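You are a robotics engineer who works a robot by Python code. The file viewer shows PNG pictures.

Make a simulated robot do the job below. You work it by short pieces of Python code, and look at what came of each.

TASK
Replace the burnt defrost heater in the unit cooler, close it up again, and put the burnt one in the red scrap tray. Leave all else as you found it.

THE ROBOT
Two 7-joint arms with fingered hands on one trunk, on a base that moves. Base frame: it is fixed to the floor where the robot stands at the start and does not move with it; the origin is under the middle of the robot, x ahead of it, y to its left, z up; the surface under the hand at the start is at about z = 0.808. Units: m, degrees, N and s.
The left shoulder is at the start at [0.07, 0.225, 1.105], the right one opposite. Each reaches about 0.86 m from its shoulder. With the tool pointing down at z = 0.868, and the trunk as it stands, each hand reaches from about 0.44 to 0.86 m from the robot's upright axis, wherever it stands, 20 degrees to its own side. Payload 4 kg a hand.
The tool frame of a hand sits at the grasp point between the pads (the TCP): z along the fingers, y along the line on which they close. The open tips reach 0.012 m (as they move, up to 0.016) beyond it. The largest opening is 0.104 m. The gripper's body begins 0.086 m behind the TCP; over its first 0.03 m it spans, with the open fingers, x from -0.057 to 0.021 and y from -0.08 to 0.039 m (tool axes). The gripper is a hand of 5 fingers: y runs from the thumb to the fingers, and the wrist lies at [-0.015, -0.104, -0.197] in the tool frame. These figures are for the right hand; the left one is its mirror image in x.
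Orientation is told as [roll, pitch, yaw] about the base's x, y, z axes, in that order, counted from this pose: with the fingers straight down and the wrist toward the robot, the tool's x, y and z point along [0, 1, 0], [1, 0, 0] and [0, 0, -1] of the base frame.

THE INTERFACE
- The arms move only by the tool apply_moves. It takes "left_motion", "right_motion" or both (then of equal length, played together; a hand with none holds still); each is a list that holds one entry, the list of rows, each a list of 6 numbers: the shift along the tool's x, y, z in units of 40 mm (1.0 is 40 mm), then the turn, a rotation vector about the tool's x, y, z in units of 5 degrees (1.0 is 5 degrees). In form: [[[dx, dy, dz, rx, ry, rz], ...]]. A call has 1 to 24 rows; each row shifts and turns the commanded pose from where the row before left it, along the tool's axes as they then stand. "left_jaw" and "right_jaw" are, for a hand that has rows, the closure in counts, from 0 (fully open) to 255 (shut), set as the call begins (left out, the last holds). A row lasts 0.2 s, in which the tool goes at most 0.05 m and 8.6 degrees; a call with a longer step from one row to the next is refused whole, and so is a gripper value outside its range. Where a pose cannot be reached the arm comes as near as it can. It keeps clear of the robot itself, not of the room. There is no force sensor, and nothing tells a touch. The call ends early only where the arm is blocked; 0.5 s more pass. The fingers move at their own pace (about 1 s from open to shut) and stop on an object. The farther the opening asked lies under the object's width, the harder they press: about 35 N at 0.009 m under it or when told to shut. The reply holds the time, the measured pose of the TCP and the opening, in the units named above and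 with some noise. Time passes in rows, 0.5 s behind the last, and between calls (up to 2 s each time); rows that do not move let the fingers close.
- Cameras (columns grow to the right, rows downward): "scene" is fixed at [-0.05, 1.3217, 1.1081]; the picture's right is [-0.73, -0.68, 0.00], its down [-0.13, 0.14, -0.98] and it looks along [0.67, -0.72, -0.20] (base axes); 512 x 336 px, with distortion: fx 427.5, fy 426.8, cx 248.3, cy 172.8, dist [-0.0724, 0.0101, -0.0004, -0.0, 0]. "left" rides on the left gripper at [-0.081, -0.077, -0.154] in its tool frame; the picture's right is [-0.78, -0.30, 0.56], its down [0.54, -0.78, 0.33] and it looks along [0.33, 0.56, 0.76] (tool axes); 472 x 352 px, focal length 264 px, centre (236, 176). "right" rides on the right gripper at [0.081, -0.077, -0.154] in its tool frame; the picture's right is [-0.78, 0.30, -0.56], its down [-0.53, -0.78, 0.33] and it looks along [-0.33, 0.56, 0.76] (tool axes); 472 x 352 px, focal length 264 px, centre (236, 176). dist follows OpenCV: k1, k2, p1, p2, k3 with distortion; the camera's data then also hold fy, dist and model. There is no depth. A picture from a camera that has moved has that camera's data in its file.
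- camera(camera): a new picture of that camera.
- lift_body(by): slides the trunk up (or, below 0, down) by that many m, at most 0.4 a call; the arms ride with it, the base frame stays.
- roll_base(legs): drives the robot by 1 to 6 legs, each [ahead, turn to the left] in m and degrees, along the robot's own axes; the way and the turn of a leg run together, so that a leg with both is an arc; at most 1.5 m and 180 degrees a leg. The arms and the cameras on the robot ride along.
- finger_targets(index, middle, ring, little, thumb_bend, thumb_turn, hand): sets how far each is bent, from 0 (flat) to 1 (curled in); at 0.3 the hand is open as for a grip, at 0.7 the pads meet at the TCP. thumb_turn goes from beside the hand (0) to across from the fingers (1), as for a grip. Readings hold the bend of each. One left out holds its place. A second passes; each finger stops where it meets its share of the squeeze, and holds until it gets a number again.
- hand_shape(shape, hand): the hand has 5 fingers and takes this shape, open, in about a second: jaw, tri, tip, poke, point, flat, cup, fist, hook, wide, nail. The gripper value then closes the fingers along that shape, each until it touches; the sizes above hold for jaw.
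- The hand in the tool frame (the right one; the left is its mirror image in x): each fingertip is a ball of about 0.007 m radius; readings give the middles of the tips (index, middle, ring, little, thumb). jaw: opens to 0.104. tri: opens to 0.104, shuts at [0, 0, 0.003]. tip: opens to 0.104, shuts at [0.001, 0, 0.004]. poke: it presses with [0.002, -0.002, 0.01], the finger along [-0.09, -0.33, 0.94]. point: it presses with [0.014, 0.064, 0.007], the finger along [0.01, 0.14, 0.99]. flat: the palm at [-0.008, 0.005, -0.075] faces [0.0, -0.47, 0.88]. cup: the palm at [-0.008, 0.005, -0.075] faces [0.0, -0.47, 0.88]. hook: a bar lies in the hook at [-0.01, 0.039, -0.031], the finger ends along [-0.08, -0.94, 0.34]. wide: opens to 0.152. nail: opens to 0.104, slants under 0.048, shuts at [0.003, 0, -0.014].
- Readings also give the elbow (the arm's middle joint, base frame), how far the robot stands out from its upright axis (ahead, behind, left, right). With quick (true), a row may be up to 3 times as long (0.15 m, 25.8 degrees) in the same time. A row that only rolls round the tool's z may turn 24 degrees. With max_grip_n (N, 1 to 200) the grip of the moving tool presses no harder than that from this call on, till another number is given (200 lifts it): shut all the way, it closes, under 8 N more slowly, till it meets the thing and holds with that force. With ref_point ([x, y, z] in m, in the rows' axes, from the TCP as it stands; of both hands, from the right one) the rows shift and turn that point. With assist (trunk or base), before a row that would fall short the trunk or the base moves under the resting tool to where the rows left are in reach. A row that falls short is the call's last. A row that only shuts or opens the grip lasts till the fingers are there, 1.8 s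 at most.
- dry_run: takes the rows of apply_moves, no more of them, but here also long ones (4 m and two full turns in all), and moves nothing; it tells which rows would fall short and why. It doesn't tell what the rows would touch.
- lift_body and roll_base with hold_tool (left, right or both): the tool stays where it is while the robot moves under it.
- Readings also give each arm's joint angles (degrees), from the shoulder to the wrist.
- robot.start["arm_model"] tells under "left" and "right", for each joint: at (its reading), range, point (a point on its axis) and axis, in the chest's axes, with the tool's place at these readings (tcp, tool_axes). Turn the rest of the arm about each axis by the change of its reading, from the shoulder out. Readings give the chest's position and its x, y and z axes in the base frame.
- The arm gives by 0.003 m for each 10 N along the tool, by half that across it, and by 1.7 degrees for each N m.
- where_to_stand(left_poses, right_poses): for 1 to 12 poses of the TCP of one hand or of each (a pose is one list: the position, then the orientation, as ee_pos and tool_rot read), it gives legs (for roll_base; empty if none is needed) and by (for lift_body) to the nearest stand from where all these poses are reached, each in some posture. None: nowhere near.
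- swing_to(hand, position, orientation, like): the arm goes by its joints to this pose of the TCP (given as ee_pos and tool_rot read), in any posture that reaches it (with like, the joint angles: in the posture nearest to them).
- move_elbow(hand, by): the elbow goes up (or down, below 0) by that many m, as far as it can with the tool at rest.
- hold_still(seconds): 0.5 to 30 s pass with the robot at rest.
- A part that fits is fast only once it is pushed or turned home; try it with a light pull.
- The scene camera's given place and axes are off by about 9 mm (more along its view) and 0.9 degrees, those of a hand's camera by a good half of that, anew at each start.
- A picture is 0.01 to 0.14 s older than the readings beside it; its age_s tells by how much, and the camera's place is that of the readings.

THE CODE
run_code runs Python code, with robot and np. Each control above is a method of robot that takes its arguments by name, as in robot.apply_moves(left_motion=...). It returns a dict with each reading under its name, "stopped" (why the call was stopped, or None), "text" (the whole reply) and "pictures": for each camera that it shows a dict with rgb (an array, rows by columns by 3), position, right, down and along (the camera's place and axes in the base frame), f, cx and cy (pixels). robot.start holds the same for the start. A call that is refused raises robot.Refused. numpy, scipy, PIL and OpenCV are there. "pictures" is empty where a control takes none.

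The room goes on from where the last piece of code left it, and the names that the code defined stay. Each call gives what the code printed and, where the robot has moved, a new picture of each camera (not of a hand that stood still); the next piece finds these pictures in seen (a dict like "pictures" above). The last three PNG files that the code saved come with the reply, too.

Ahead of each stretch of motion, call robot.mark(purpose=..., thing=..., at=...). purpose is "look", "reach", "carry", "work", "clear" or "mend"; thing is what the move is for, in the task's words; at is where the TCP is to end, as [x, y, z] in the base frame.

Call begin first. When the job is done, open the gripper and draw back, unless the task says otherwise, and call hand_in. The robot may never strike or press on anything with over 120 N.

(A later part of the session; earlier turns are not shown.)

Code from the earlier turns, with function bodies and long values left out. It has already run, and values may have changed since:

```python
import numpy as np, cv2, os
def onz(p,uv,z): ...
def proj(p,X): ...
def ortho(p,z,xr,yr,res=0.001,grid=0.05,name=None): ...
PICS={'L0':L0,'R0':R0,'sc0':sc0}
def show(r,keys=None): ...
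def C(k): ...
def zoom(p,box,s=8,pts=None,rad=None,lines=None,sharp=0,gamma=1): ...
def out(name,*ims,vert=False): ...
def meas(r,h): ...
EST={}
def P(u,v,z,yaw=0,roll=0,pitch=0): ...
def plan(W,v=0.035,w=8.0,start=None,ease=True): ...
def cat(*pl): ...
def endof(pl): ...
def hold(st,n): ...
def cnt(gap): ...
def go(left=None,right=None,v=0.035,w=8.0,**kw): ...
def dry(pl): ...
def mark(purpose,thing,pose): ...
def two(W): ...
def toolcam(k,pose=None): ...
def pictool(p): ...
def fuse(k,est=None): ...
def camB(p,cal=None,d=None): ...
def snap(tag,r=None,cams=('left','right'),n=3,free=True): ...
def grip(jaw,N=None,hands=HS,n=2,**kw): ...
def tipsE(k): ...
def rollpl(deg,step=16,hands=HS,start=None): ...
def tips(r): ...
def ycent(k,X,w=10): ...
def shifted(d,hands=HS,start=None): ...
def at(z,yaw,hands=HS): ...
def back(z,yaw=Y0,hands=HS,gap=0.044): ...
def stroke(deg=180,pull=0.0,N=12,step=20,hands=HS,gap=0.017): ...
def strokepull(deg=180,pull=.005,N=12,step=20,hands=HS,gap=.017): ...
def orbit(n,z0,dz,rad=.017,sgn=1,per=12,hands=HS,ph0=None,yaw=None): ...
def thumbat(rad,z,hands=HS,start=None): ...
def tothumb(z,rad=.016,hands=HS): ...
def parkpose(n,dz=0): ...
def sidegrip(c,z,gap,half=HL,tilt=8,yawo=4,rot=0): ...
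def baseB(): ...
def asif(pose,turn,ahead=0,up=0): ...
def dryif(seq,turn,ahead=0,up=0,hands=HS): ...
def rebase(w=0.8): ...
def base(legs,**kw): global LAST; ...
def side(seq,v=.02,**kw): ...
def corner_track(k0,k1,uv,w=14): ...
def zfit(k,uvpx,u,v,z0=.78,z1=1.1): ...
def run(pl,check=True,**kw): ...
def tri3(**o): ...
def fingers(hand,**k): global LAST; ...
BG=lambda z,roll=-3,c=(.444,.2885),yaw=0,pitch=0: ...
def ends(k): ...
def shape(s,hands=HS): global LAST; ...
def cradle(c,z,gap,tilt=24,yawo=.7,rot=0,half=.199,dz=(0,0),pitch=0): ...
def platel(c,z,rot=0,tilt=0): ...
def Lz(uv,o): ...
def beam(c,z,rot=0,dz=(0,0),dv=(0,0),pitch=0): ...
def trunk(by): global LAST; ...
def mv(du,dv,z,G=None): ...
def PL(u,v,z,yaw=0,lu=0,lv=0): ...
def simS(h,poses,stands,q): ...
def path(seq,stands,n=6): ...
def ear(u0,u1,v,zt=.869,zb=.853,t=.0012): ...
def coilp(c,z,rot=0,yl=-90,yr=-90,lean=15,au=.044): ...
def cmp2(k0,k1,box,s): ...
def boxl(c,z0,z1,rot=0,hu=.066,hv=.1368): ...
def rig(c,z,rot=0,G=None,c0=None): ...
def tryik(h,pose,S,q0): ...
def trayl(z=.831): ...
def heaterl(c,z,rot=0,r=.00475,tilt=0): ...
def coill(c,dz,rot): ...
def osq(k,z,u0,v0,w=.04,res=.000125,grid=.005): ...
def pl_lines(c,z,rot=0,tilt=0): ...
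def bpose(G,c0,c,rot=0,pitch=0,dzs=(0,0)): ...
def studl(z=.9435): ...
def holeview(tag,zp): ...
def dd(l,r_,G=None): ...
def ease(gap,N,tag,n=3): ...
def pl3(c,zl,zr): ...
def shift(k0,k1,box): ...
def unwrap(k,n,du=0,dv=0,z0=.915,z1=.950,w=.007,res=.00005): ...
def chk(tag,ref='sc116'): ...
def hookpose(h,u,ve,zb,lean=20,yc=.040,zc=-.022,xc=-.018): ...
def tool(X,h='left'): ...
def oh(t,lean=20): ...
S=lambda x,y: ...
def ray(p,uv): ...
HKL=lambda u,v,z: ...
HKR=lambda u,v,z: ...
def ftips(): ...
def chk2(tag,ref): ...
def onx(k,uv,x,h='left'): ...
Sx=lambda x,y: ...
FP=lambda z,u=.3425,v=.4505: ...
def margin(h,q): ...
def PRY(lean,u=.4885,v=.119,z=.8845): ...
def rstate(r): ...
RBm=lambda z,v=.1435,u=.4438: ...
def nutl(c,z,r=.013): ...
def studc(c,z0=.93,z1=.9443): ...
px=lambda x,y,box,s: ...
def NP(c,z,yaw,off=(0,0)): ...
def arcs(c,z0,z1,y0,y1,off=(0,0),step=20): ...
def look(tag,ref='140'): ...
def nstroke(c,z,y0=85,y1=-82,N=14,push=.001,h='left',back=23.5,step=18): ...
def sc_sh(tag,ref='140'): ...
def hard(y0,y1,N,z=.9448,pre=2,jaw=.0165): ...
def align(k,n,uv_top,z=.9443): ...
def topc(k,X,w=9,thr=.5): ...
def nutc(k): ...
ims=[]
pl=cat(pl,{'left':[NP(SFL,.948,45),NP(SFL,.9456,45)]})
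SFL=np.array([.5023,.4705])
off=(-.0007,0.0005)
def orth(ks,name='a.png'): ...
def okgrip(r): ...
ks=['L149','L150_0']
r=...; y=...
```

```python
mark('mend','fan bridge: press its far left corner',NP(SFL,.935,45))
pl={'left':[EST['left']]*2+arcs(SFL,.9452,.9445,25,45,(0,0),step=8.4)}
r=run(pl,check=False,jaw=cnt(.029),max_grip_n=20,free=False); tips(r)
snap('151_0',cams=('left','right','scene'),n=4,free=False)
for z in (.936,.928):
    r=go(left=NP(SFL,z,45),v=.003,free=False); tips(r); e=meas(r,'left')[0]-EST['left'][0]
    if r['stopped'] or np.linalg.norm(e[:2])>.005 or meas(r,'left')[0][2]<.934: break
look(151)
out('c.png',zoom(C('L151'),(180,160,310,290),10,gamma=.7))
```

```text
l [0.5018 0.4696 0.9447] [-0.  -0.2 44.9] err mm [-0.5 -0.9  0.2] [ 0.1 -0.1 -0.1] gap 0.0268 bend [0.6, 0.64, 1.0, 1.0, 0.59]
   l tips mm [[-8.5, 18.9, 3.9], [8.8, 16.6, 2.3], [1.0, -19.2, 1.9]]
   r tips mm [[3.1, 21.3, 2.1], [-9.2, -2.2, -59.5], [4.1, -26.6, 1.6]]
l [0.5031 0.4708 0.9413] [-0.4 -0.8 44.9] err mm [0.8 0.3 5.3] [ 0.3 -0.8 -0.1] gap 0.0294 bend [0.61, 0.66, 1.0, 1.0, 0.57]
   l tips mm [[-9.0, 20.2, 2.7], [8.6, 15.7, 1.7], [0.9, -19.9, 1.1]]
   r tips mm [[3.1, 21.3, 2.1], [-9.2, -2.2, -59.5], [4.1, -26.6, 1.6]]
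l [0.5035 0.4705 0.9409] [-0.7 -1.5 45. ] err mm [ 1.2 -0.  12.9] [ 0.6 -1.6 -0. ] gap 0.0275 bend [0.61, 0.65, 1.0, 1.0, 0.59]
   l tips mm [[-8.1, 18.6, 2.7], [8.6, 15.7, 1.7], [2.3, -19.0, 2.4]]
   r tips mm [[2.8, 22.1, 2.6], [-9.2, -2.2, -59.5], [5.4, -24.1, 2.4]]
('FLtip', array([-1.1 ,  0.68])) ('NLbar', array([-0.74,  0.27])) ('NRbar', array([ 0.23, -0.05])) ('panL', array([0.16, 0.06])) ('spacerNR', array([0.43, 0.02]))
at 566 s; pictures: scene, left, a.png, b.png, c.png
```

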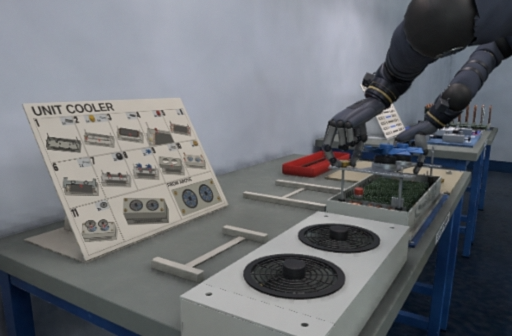

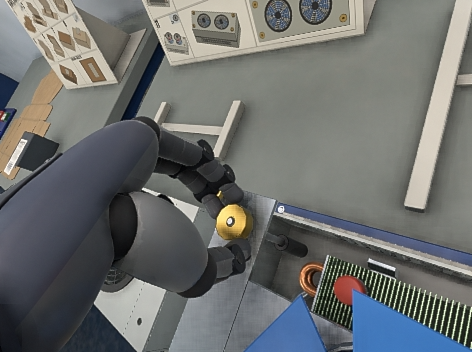

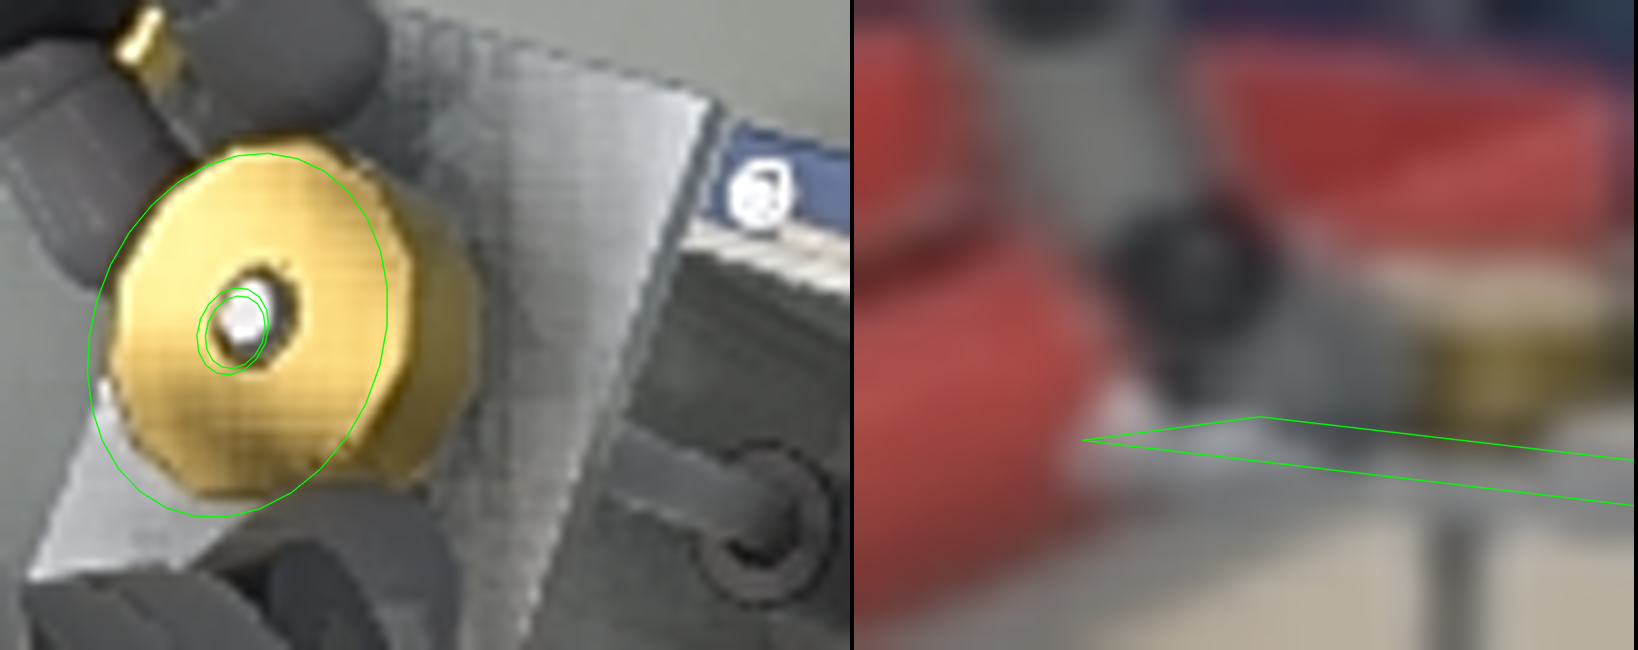

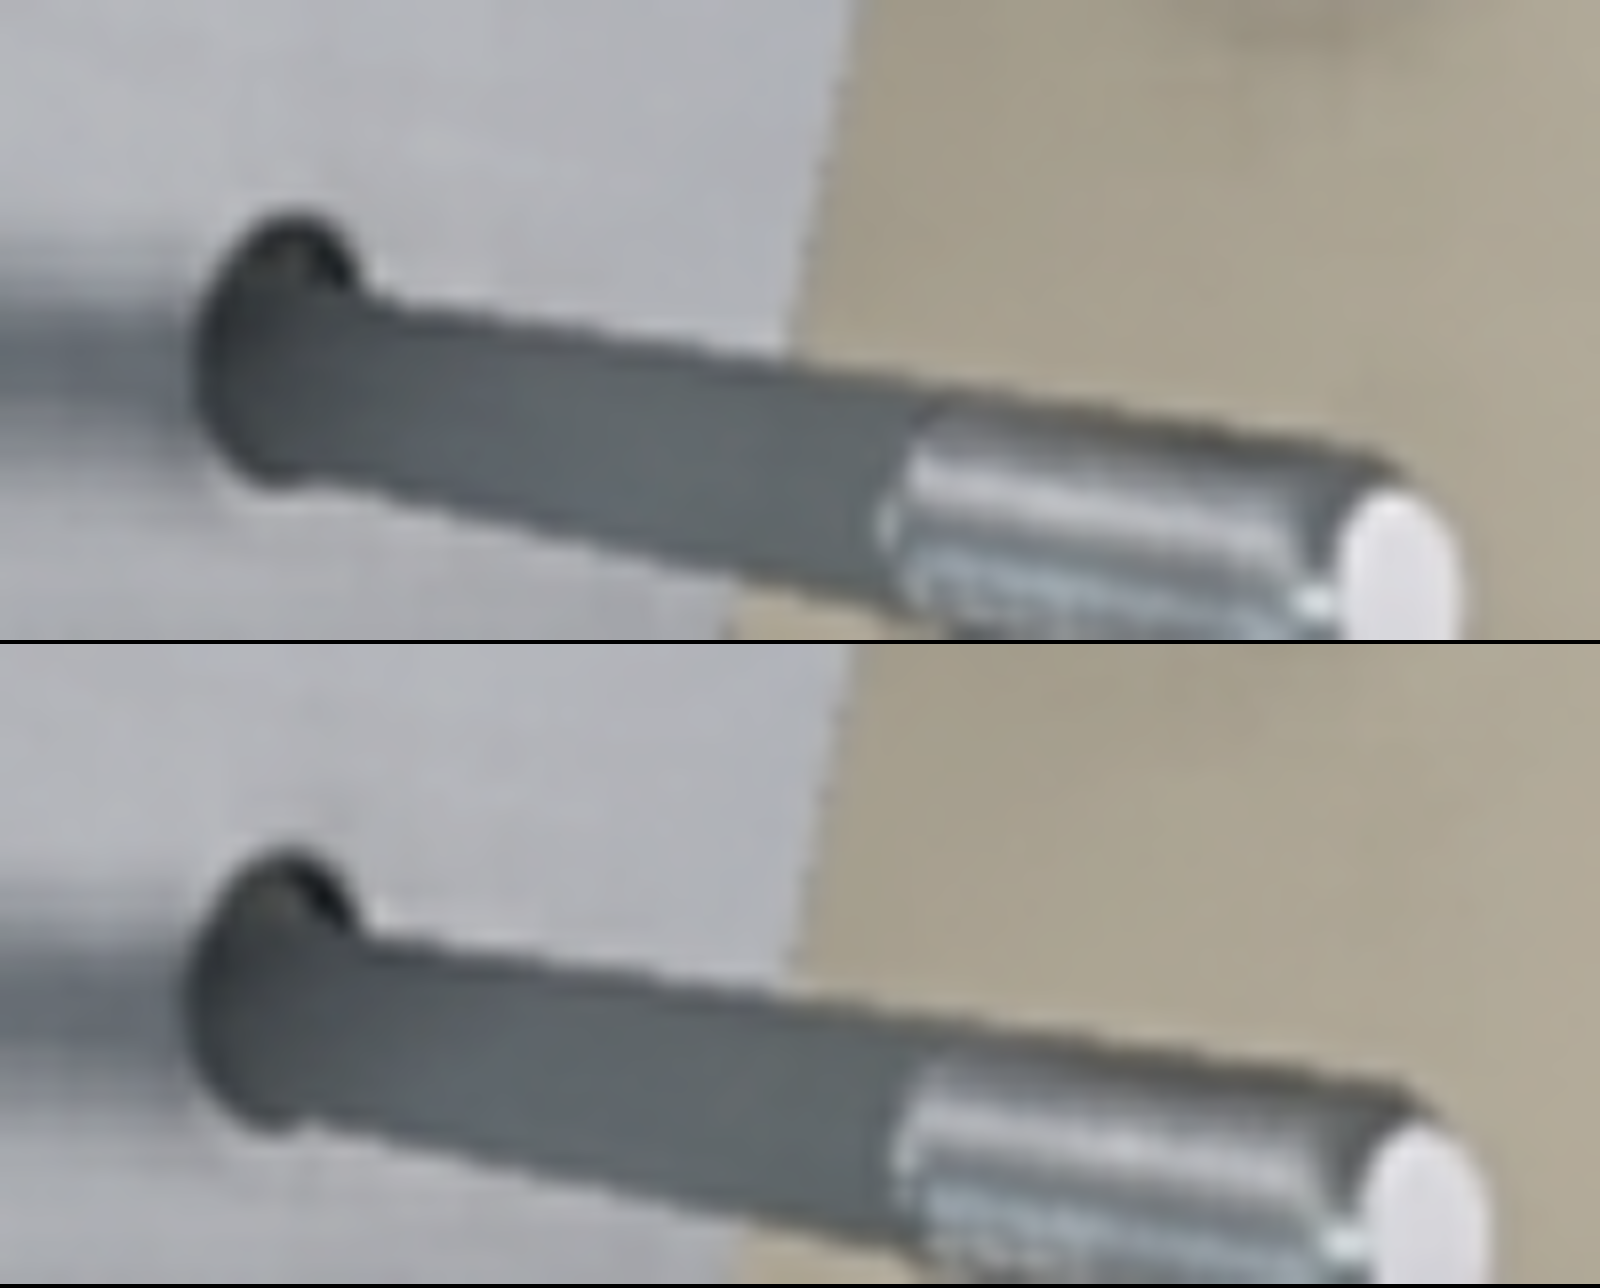

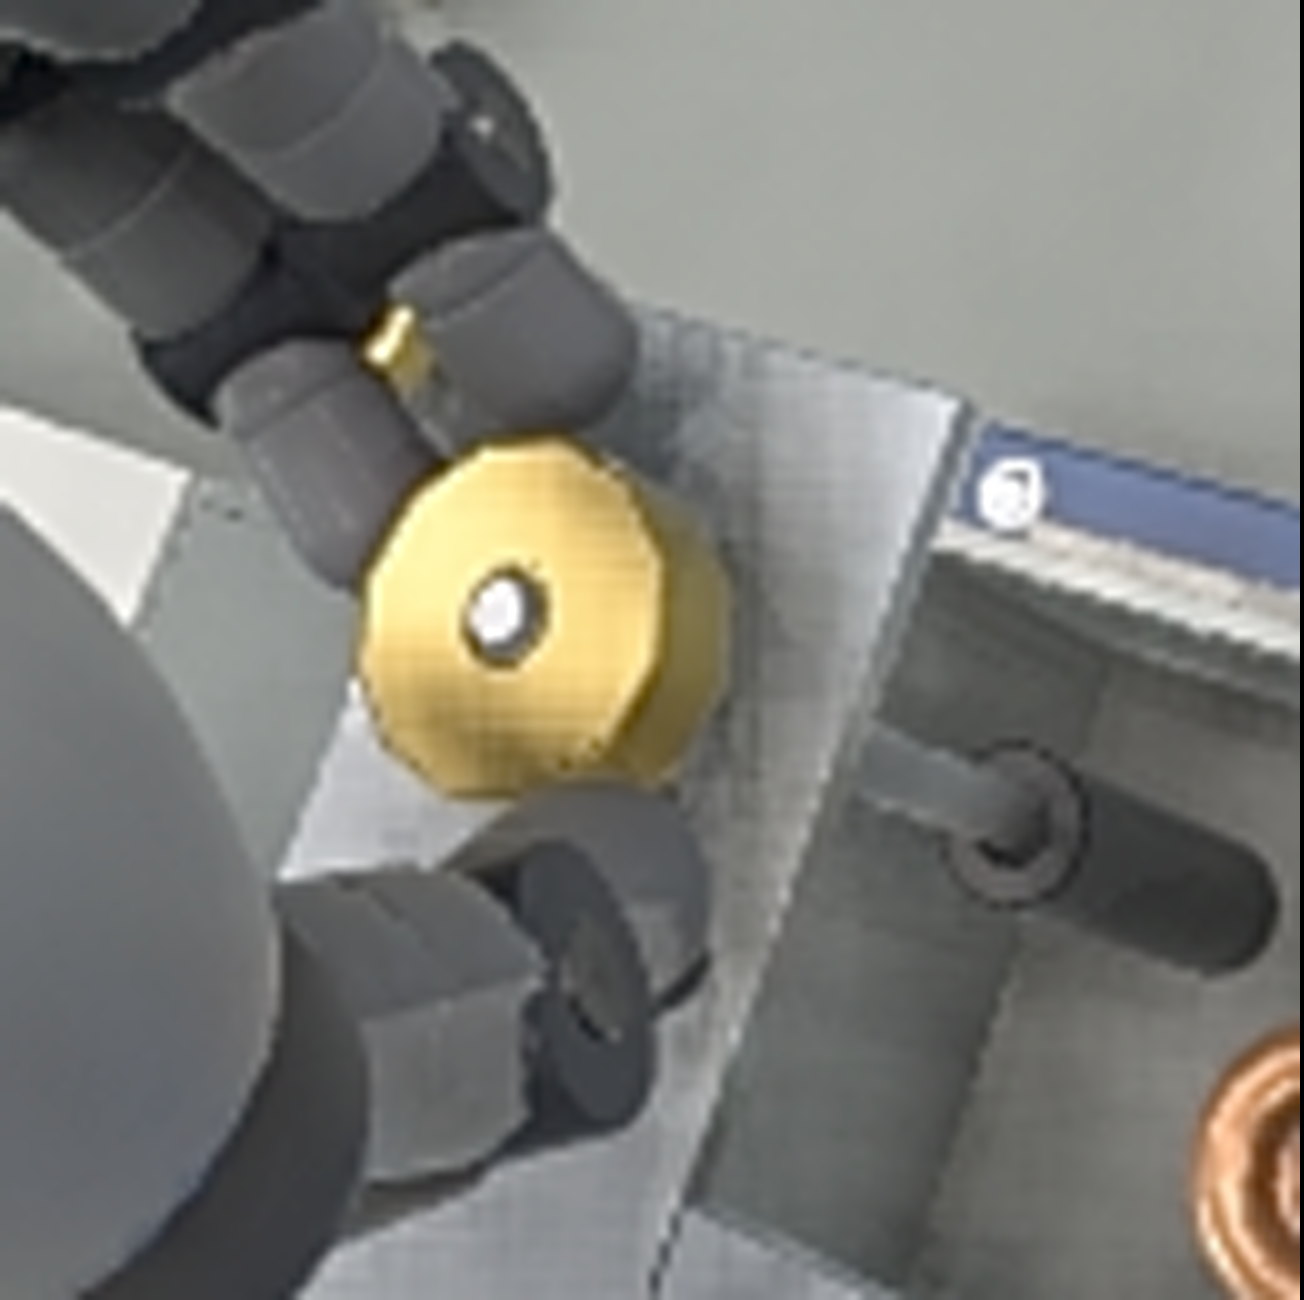

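```python
for z in (.920,.9138):
    r=go(left=NP(SFL-[.001,0],z,45),v=.003,free=False); tips(r); e=meas(r,'left')[0]-EST['left'][0]
    if r['stopped'] or np.linalg.norm(e[:2])>.007 or meas(r,'left')[0][2]<.935: break
show(r)
look(152)
out('c.png',zoom(C('L152'),(180,160,310,290),10,gamma=.7))
out('b.png',*[unwrap(k,'NR',z0=.886,z1=.948,res=.00005) for k in ('R148','R151','R152')])
```

```text
l [0.5032 0.4702 0.9409] [-1.3 -2.1 45.1] err mm [ 1.9 -0.3 20.9] [ 0.6 -2.4  0.1] gap 0.0271 bend [0.61, 0.65, 1.0, 1.0, 0.59]
   l tips mm [[-8.1, 18.6, 2.7], [9.2, 16.3, 2.4], [1.0, -18.7, 2.1]]
   r tips mm [[2.8, 22.1, 2.6], [-9.2, -2.2, -59.5], [5.4, -24.1, 2.4]]
l [0.5046 0.4708 0.9419] [-1.6 -2.9 45.5] err mm [ 3.3  0.3 28.1] [ 0.9 -3.2  0.5] gap 0.0305 bend [0.61, 0.65, 1.0, 1.0, 0.57]
   l tips mm [[-7.5, 20.2, 2.5], [9.8, 16.1, 0.7], [1.2, -18.8, 0.5]]
   r tips mm [[3.0, 22.5, 3.0], [-9.2, -2.2, -59.5], [4.8, -24.5, 1.9]]
stopped: None t 567.8
left [0.4065 0.5577 0.9419] [-1.6, -2.9, 56.4] gap 0.0305 bend [0.61, 0.65, 1.0, 1.0, 0.57, 1.0] q [70.1, 32.4, -91.8, 102.9, 34.9, -99.5, 117.6]
right [0.4093 0.2183 0.8797] [4.2, -0.3, 10.7] gap 0.0387 bend [0.59, 1.0, 1.0, 1.0, 0.55, 0.98] q [79.7, 46.8, -118.7, 115.7, -157.7, 56.9, -78.6]
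base [-0.0978, 0.2899, 10.9] chest [-0.1019, 0.2895, 1.2806]
('FLtip', array([-1.19,  0.67])) ('NLbar', array([-0.78,  0.16])) ('NRbar', array([ 0.3 , -0.08])) ('panL', array([0.18, 0.06])) ('spacerNR', array([ 0.48, -0.03]))
at 568 s; pictures: scene, a.png, c.png, b.png
```

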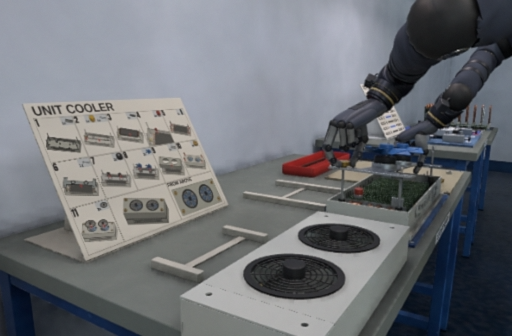

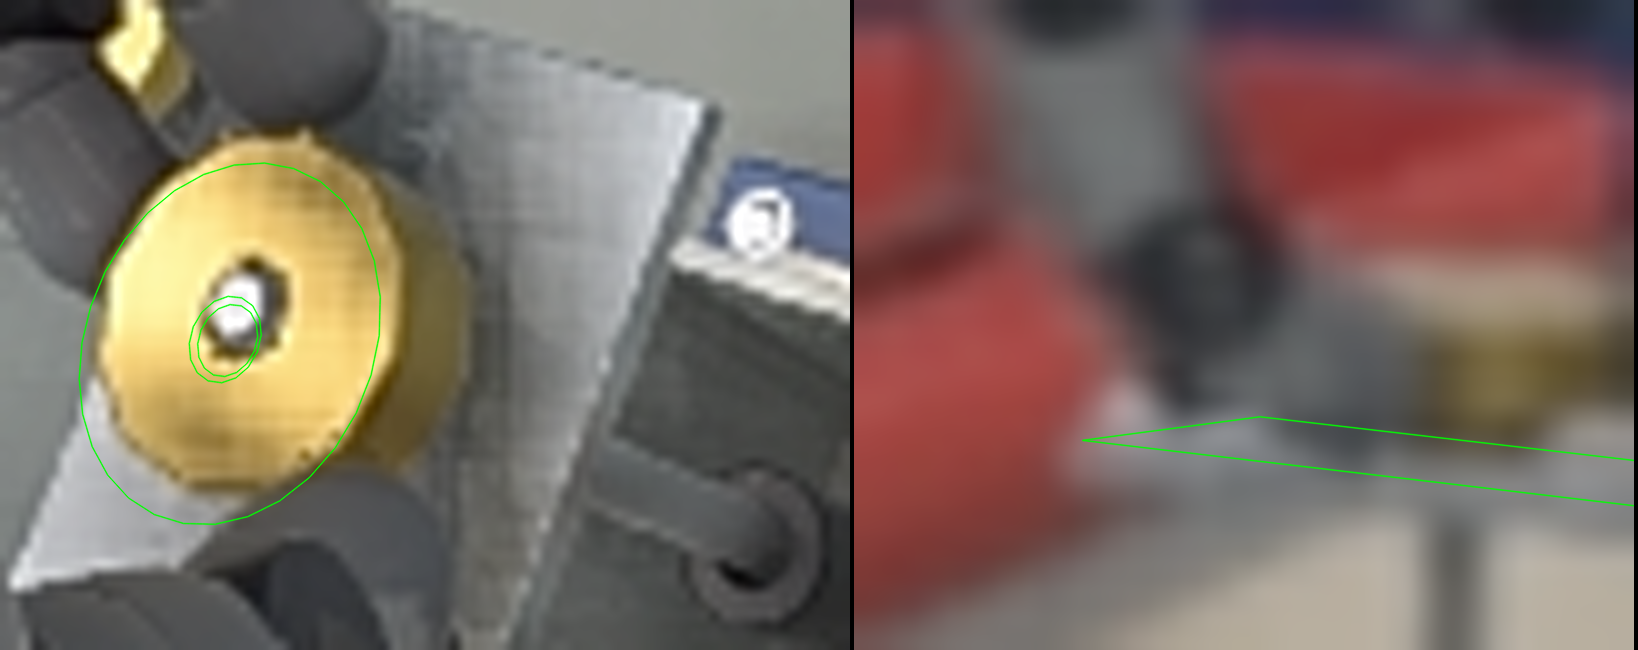

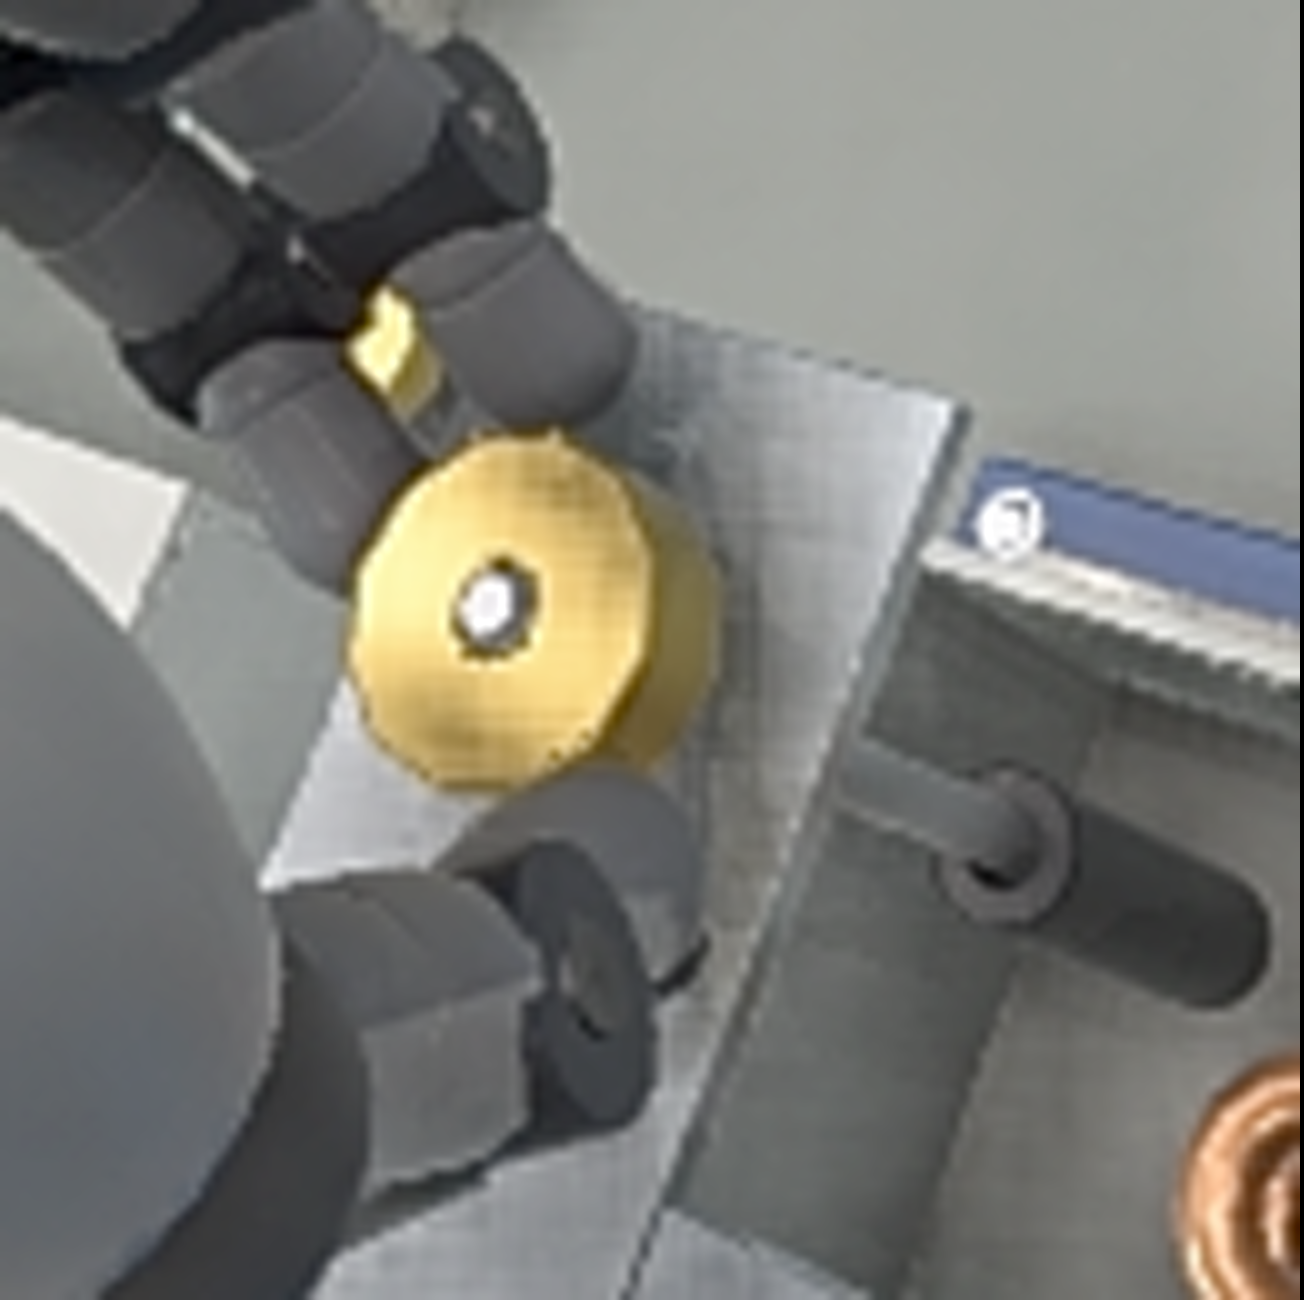

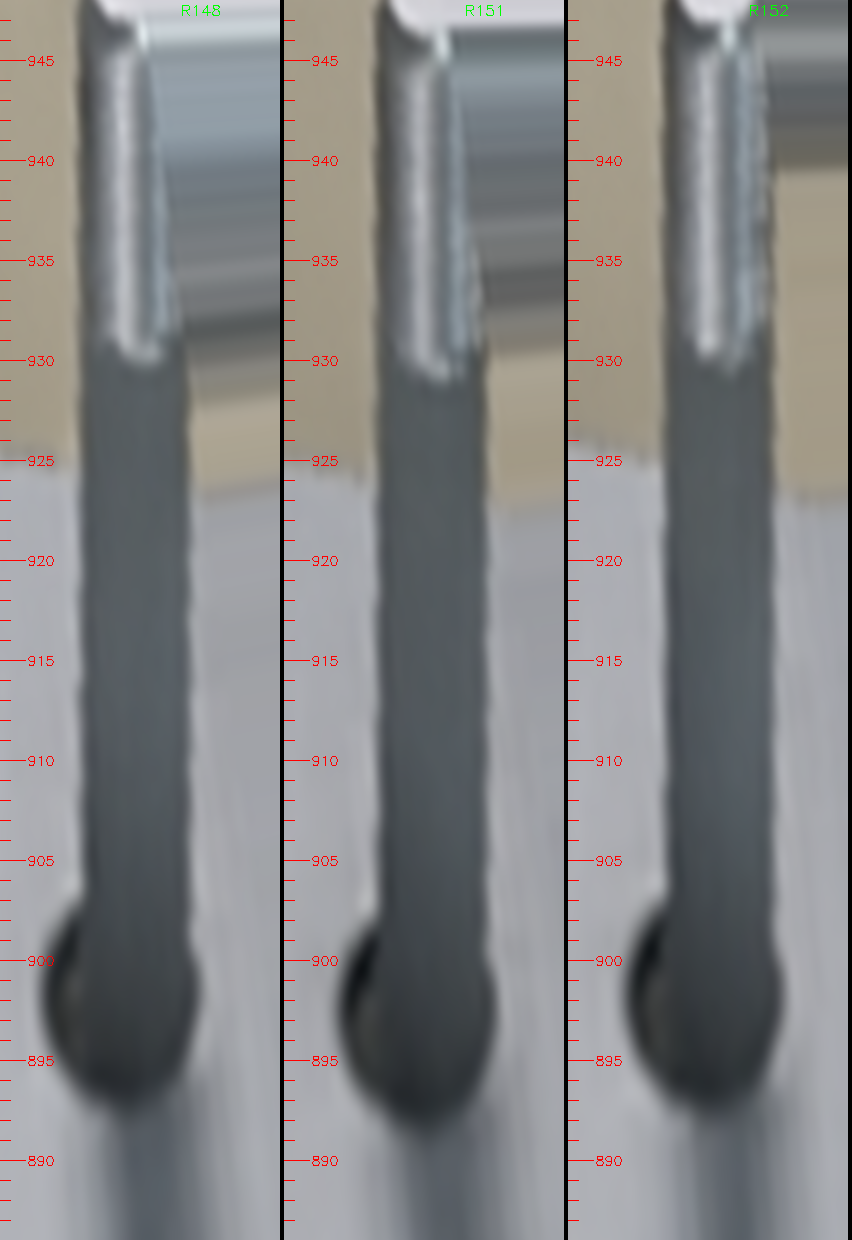

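```python
r0=EST['right']
mark('mend','fan bridge: rock it about its diagonal',PL(.4438,.1335,.8848,0,3,-4))
r=go(right=PL(.4445,.1335,.8848,0,3,-4),v=.002,w=1.2,free=False); tips(r); print(meas(r,'left')[0]-EST['left'][0])
look(153)
out('b.png',*[unwrap(k,'NR',z0=.886,z1=.948,res=.00005) for k in ('R148','R152','R153')])
r=go(left=NP(SFL+[.0008,0],.9452,45),right=r0,v=.008,w=2,free=False); tips(r)
snap(154,cams=('left','right','scene'),n=5,free=False); print(nutc('L154'),PICS['L154']['est'][0])
orth(['L149','L151_0','L152','L154'],'c.png')
```

```text
r [0.4419 0.1369 0.8802] [3.8 2.3 0.1] err mm [-2.6  3.4 -4.6] [-0.2 -0.7  0.1] gap 0.0379 bend [0.59, 1.0, 1.0, 1.0, 0.55]
   l tips mm [[-9.4, 20.2, 4.3], [10.3, 15.6, 1.6], [1.1, -17.2, 1.6]]
   r tips mm [[3.0, 22.5, 3.0], [-9.2, -2.2, -59.5], [5.8, -25.2, 2.6]]
[ 0.0008 -0.0017  0.0292]
('FLtip', array([-1.36,  0.69])) ('NLbar', array([-0.04, -0.01])) ('NRbar', array([ 0.28, -0.1 ])) ('panL', array([0.16, 0.06])) ('spacerNR', array([ 0.51, -0.07]))
l [0.5029 0.4693 0.9459] [-0.2 -0.2 44.8] err mm [-0.2 -1.2  0.7] [-0.  -0.3 -0.2] gap 0.0331 bend [0.48, 0.63, 0.98, 0.99, 0.6]
r [0.4441 0.1384 0.8789] [4.2 0.  0. ] err mm [ 0.3  4.9 -3.3] [ 0.2  0.  -0. ] gap 0.038 bend [0.6, 1.0, 1.0, 1.0, 0.55]
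   l tips mm [[-10.0, 34.5, 5.0], [9.0, 17.1, 2.9], [1.1, -17.2, 1.6]]
   r tips mm [[2.7, 21.0, 2.8], [-9.2, -2.2, -59.5], [4.1, -25.0, 2.4]]
[0.504  0.4705] [0.5022 0.4699 0.9455]
at 571 s; pictures: scene, left, a.png, b.png, c.png
```

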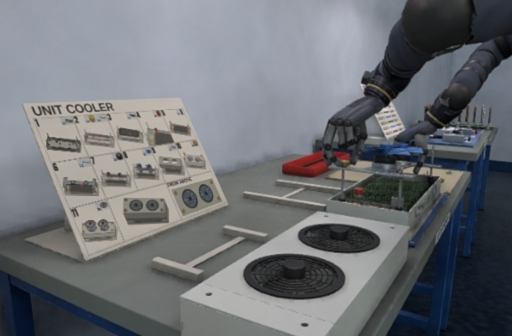

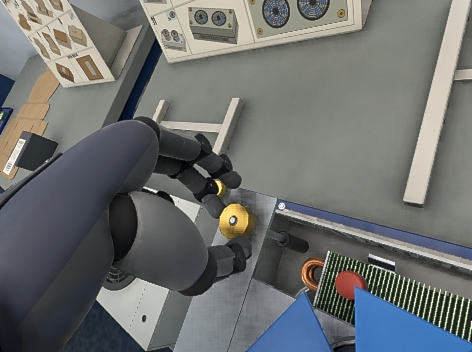

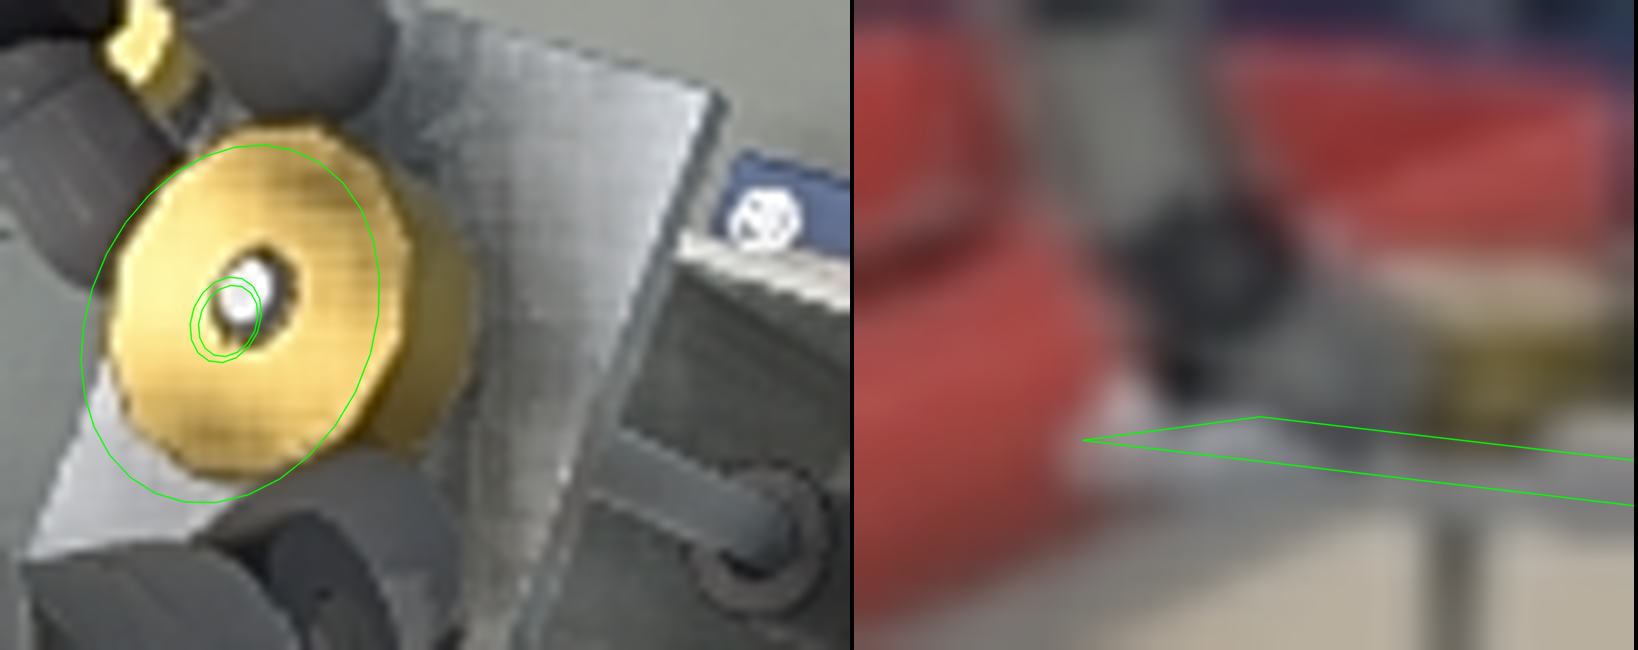

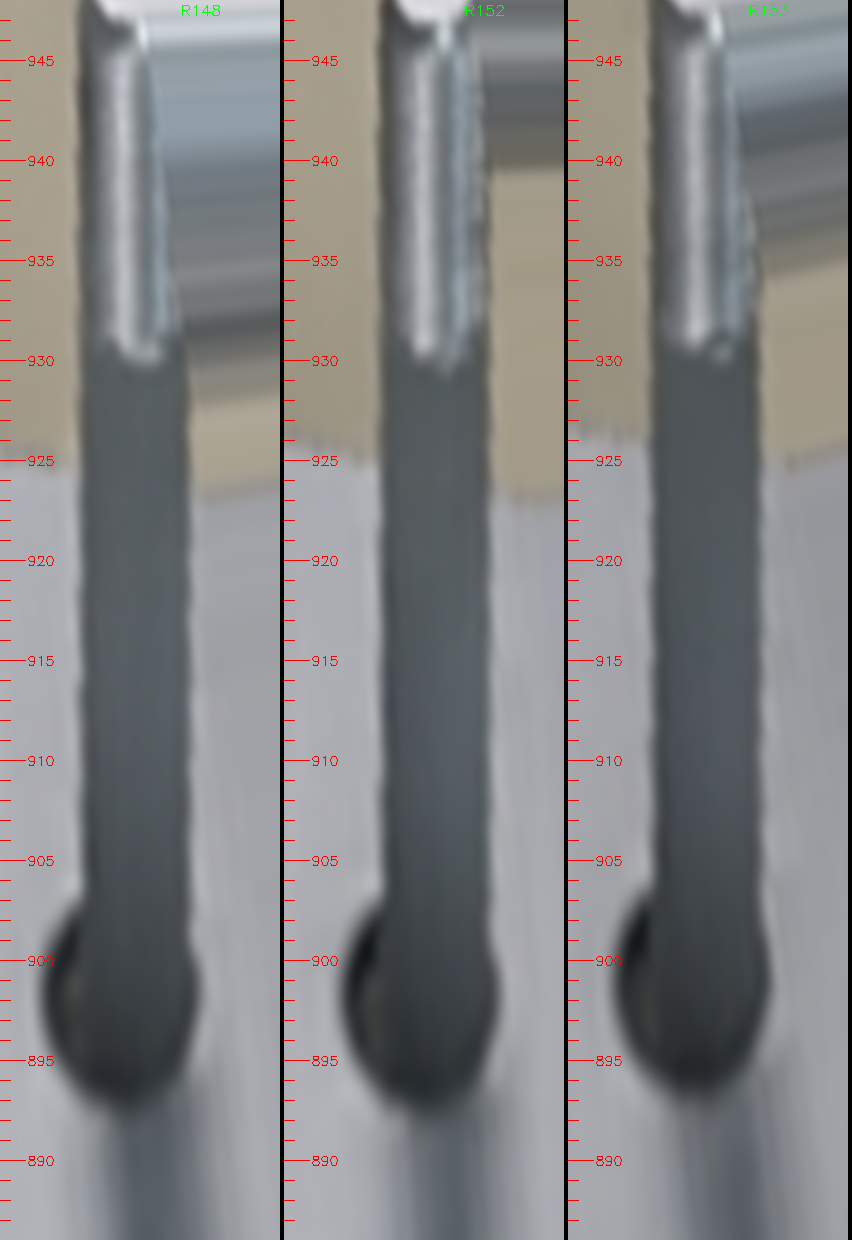

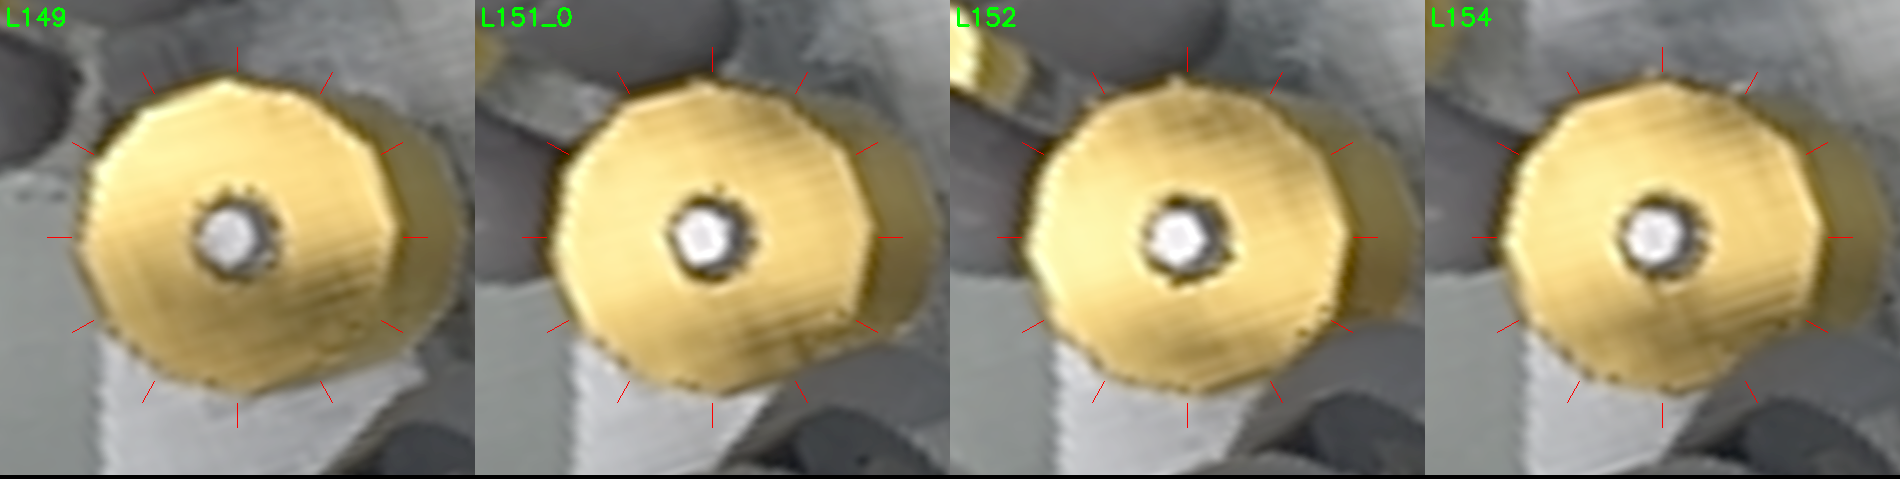

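```python
EST['left']=PICS['L154']['est']; SFL=np.array([.5039,.4704]); off=(0.0005,0.0005)
mark('mend','thumb nut: try whether it has come slack',NP(SFL,.9452,28))
r=run({'left':[NP(SFL,.9452,45,off)]*2},check=False,jaw=cnt(.04),max_grip_n=12,free=False,quiet=True)
r=hard(45,27,12,z=.9452,pre=3,jaw=.018); snap('155',cams=('left',),n=5,free=False)
orth(['L154','L155'])
```

```text
l [0.5035 0.4688 0.9454] [ 0.1  0.1 27.1] err mm [-0.1 -0.9  0.2] [0.  0.1 0.1] gap 0.0191 bend [0.63, 0.64, 1.0, 1.0, 0.62]
[[-8.3, 14.7, 3.7], [9.4, 16.3, 4.0], [-3.1, -17.5, 3.8]]
at 575 s; pictures: scene, left, a.png
```

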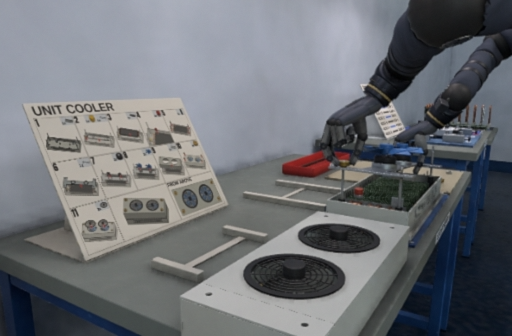

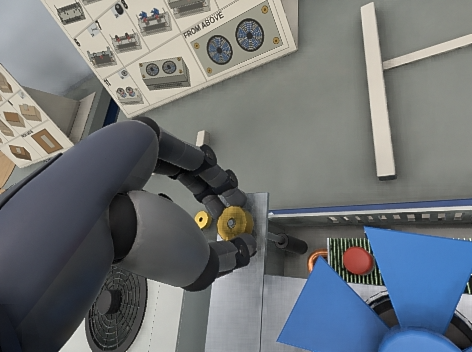

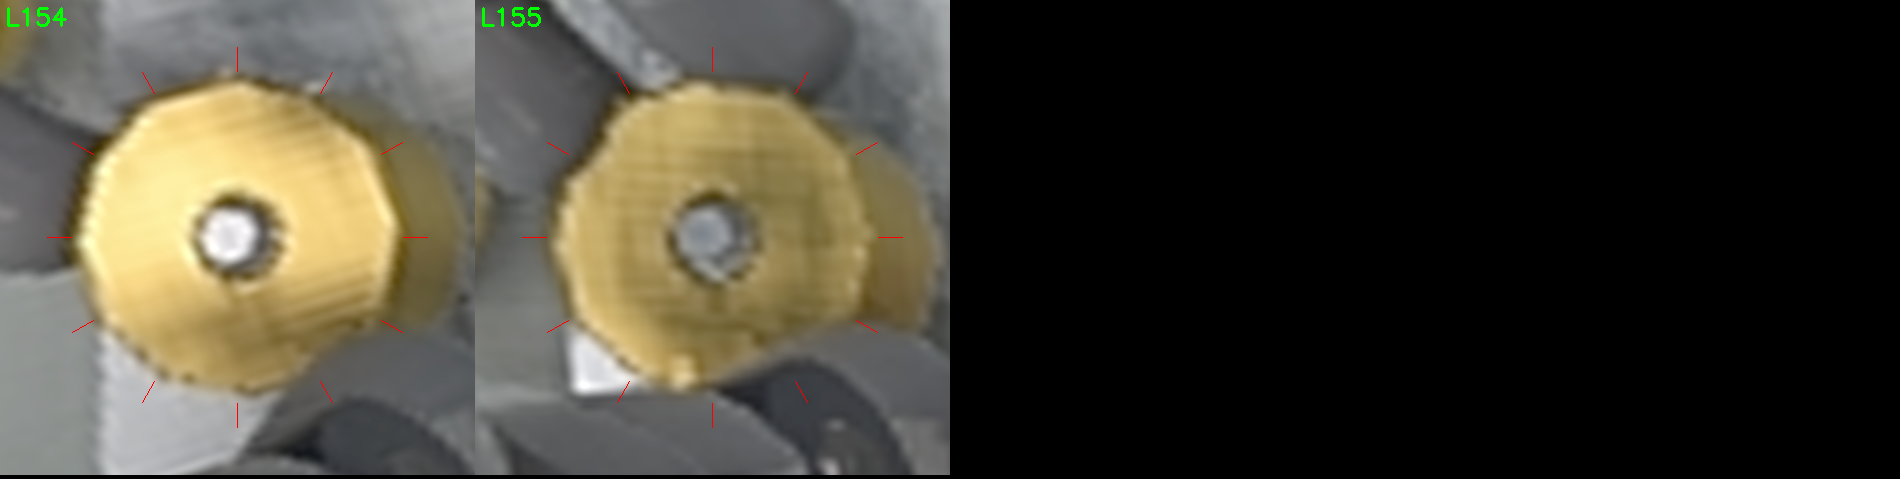

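```python
mark('mend','thumb nut: undo it again',NP(SFL,.9452,60))
r=hard(27,50,12,z=.9452,pre=0,jaw=.018); snap('156',cams=('left',),n=5,free=False)
r=hard(50,65,12,z=.9452,pre=0,jaw=.018); snap('157',cams=('left',),n=5,free=False)
orth(['L154','L155','L156','L157'])
```

```text
l [0.5037 0.4683 0.9451] [-0.1  0.1 49.8] err mm [-0.2 -1.4 -0.1] [-0.1 -0.  -0.2] gap 0.0197 bend [0.65, 0.62, 1.0, 1.0, 0.62]
[[-8.8, 13.8, 2.9], [7.7, 17.2, 3.9], [2.0, -17.4, 2.4]]
l [0.5055 0.4696 0.9453] [-0.1 -0.3 64.8] err mm [ 1.4 -0.2  0.1] [ 0.2 -0.2 -0.2] gap 0.0189 bend [0.65, 0.63, 1.0, 1.0, 0.62]
[[-8.8, 14.2, 4.3], [8.7, 17.6, 2.9], [1.9, -17.9, 3.7]]
at 577 s; pictures: scene, left, a.png
```

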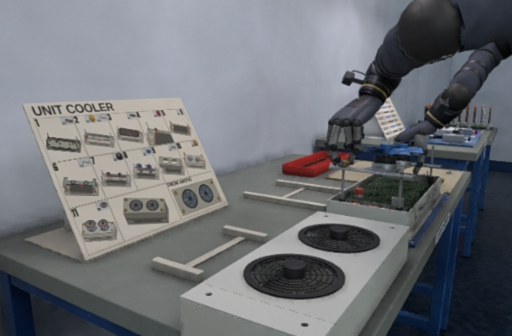

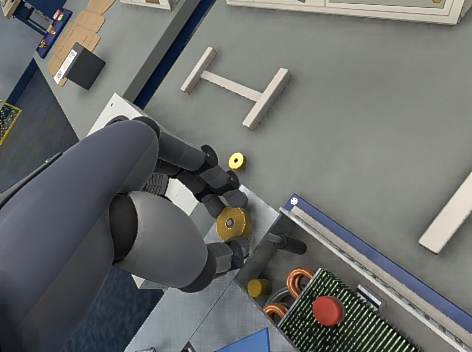

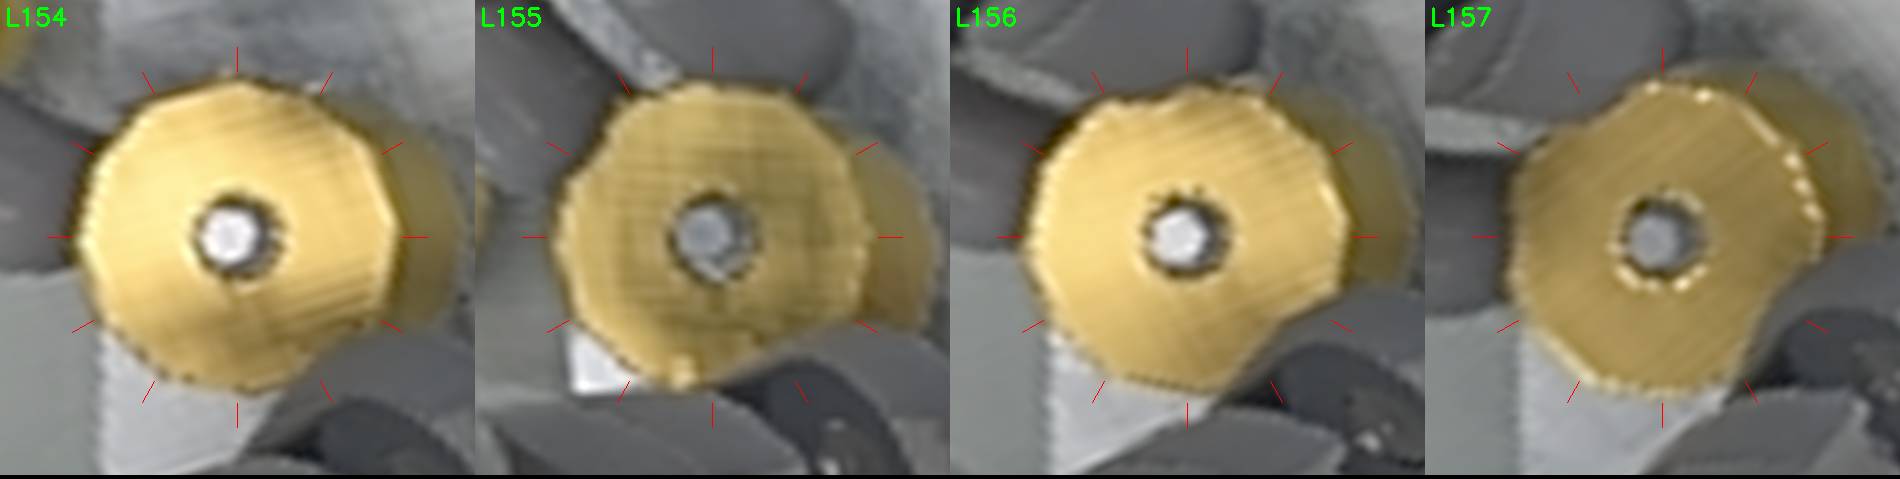

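```python
NNL=onz(C('L135'),proj(C('L135'),[.5396,.6193,.812])[0],.812)[:2]; NNL=np.array([.5392,.6193])
mark('mend','near left thumb nut, to draw the jammed fan bridge down',P(*NNL,.8138,-85))
W={'left':[NP(SFL,.9455,64),NP(SFL,.975,55),P(.535,.56,.985,-25),P(.5425,.6193,.92,-85),P(.5400,.6193,.835,-85)]}
pl=cat(hold({'left':EST['left']},1),plan(W,[.01,.02,.03,.03,.025],8.4)); dry(pl)
r=run(pl,jaw=cnt(.040),max_grip_n=12); tips(r)
snap(158,cams=('left',),n=5)
out('a.png',ortho(C('L158'),.812,(.515,.565),(.595,.645),res=.00007,grid=.005))
```

```text
every row is in reach
l [0.5408 0.6203 0.8345] [  0.2  -0.1 -84.9] err mm [ 0.8  1.  -0.5] [-0.1 -0.2  0.1] gap 0.0403 bend [0.54, 0.55, 0.95, 0.96, 0.55]
   l tips mm [[-8.1, 26.6, 3.9], [8.6, 27.3, 4.1], [0.0, -27.9, 3.1]]
   r tips mm [[1.9, 21.8, 2.5], [-9.2, -2.2, -59.5], [3.2, -25.0, 2.1]]
at 584 s; pictures: scene, left, a.png
```

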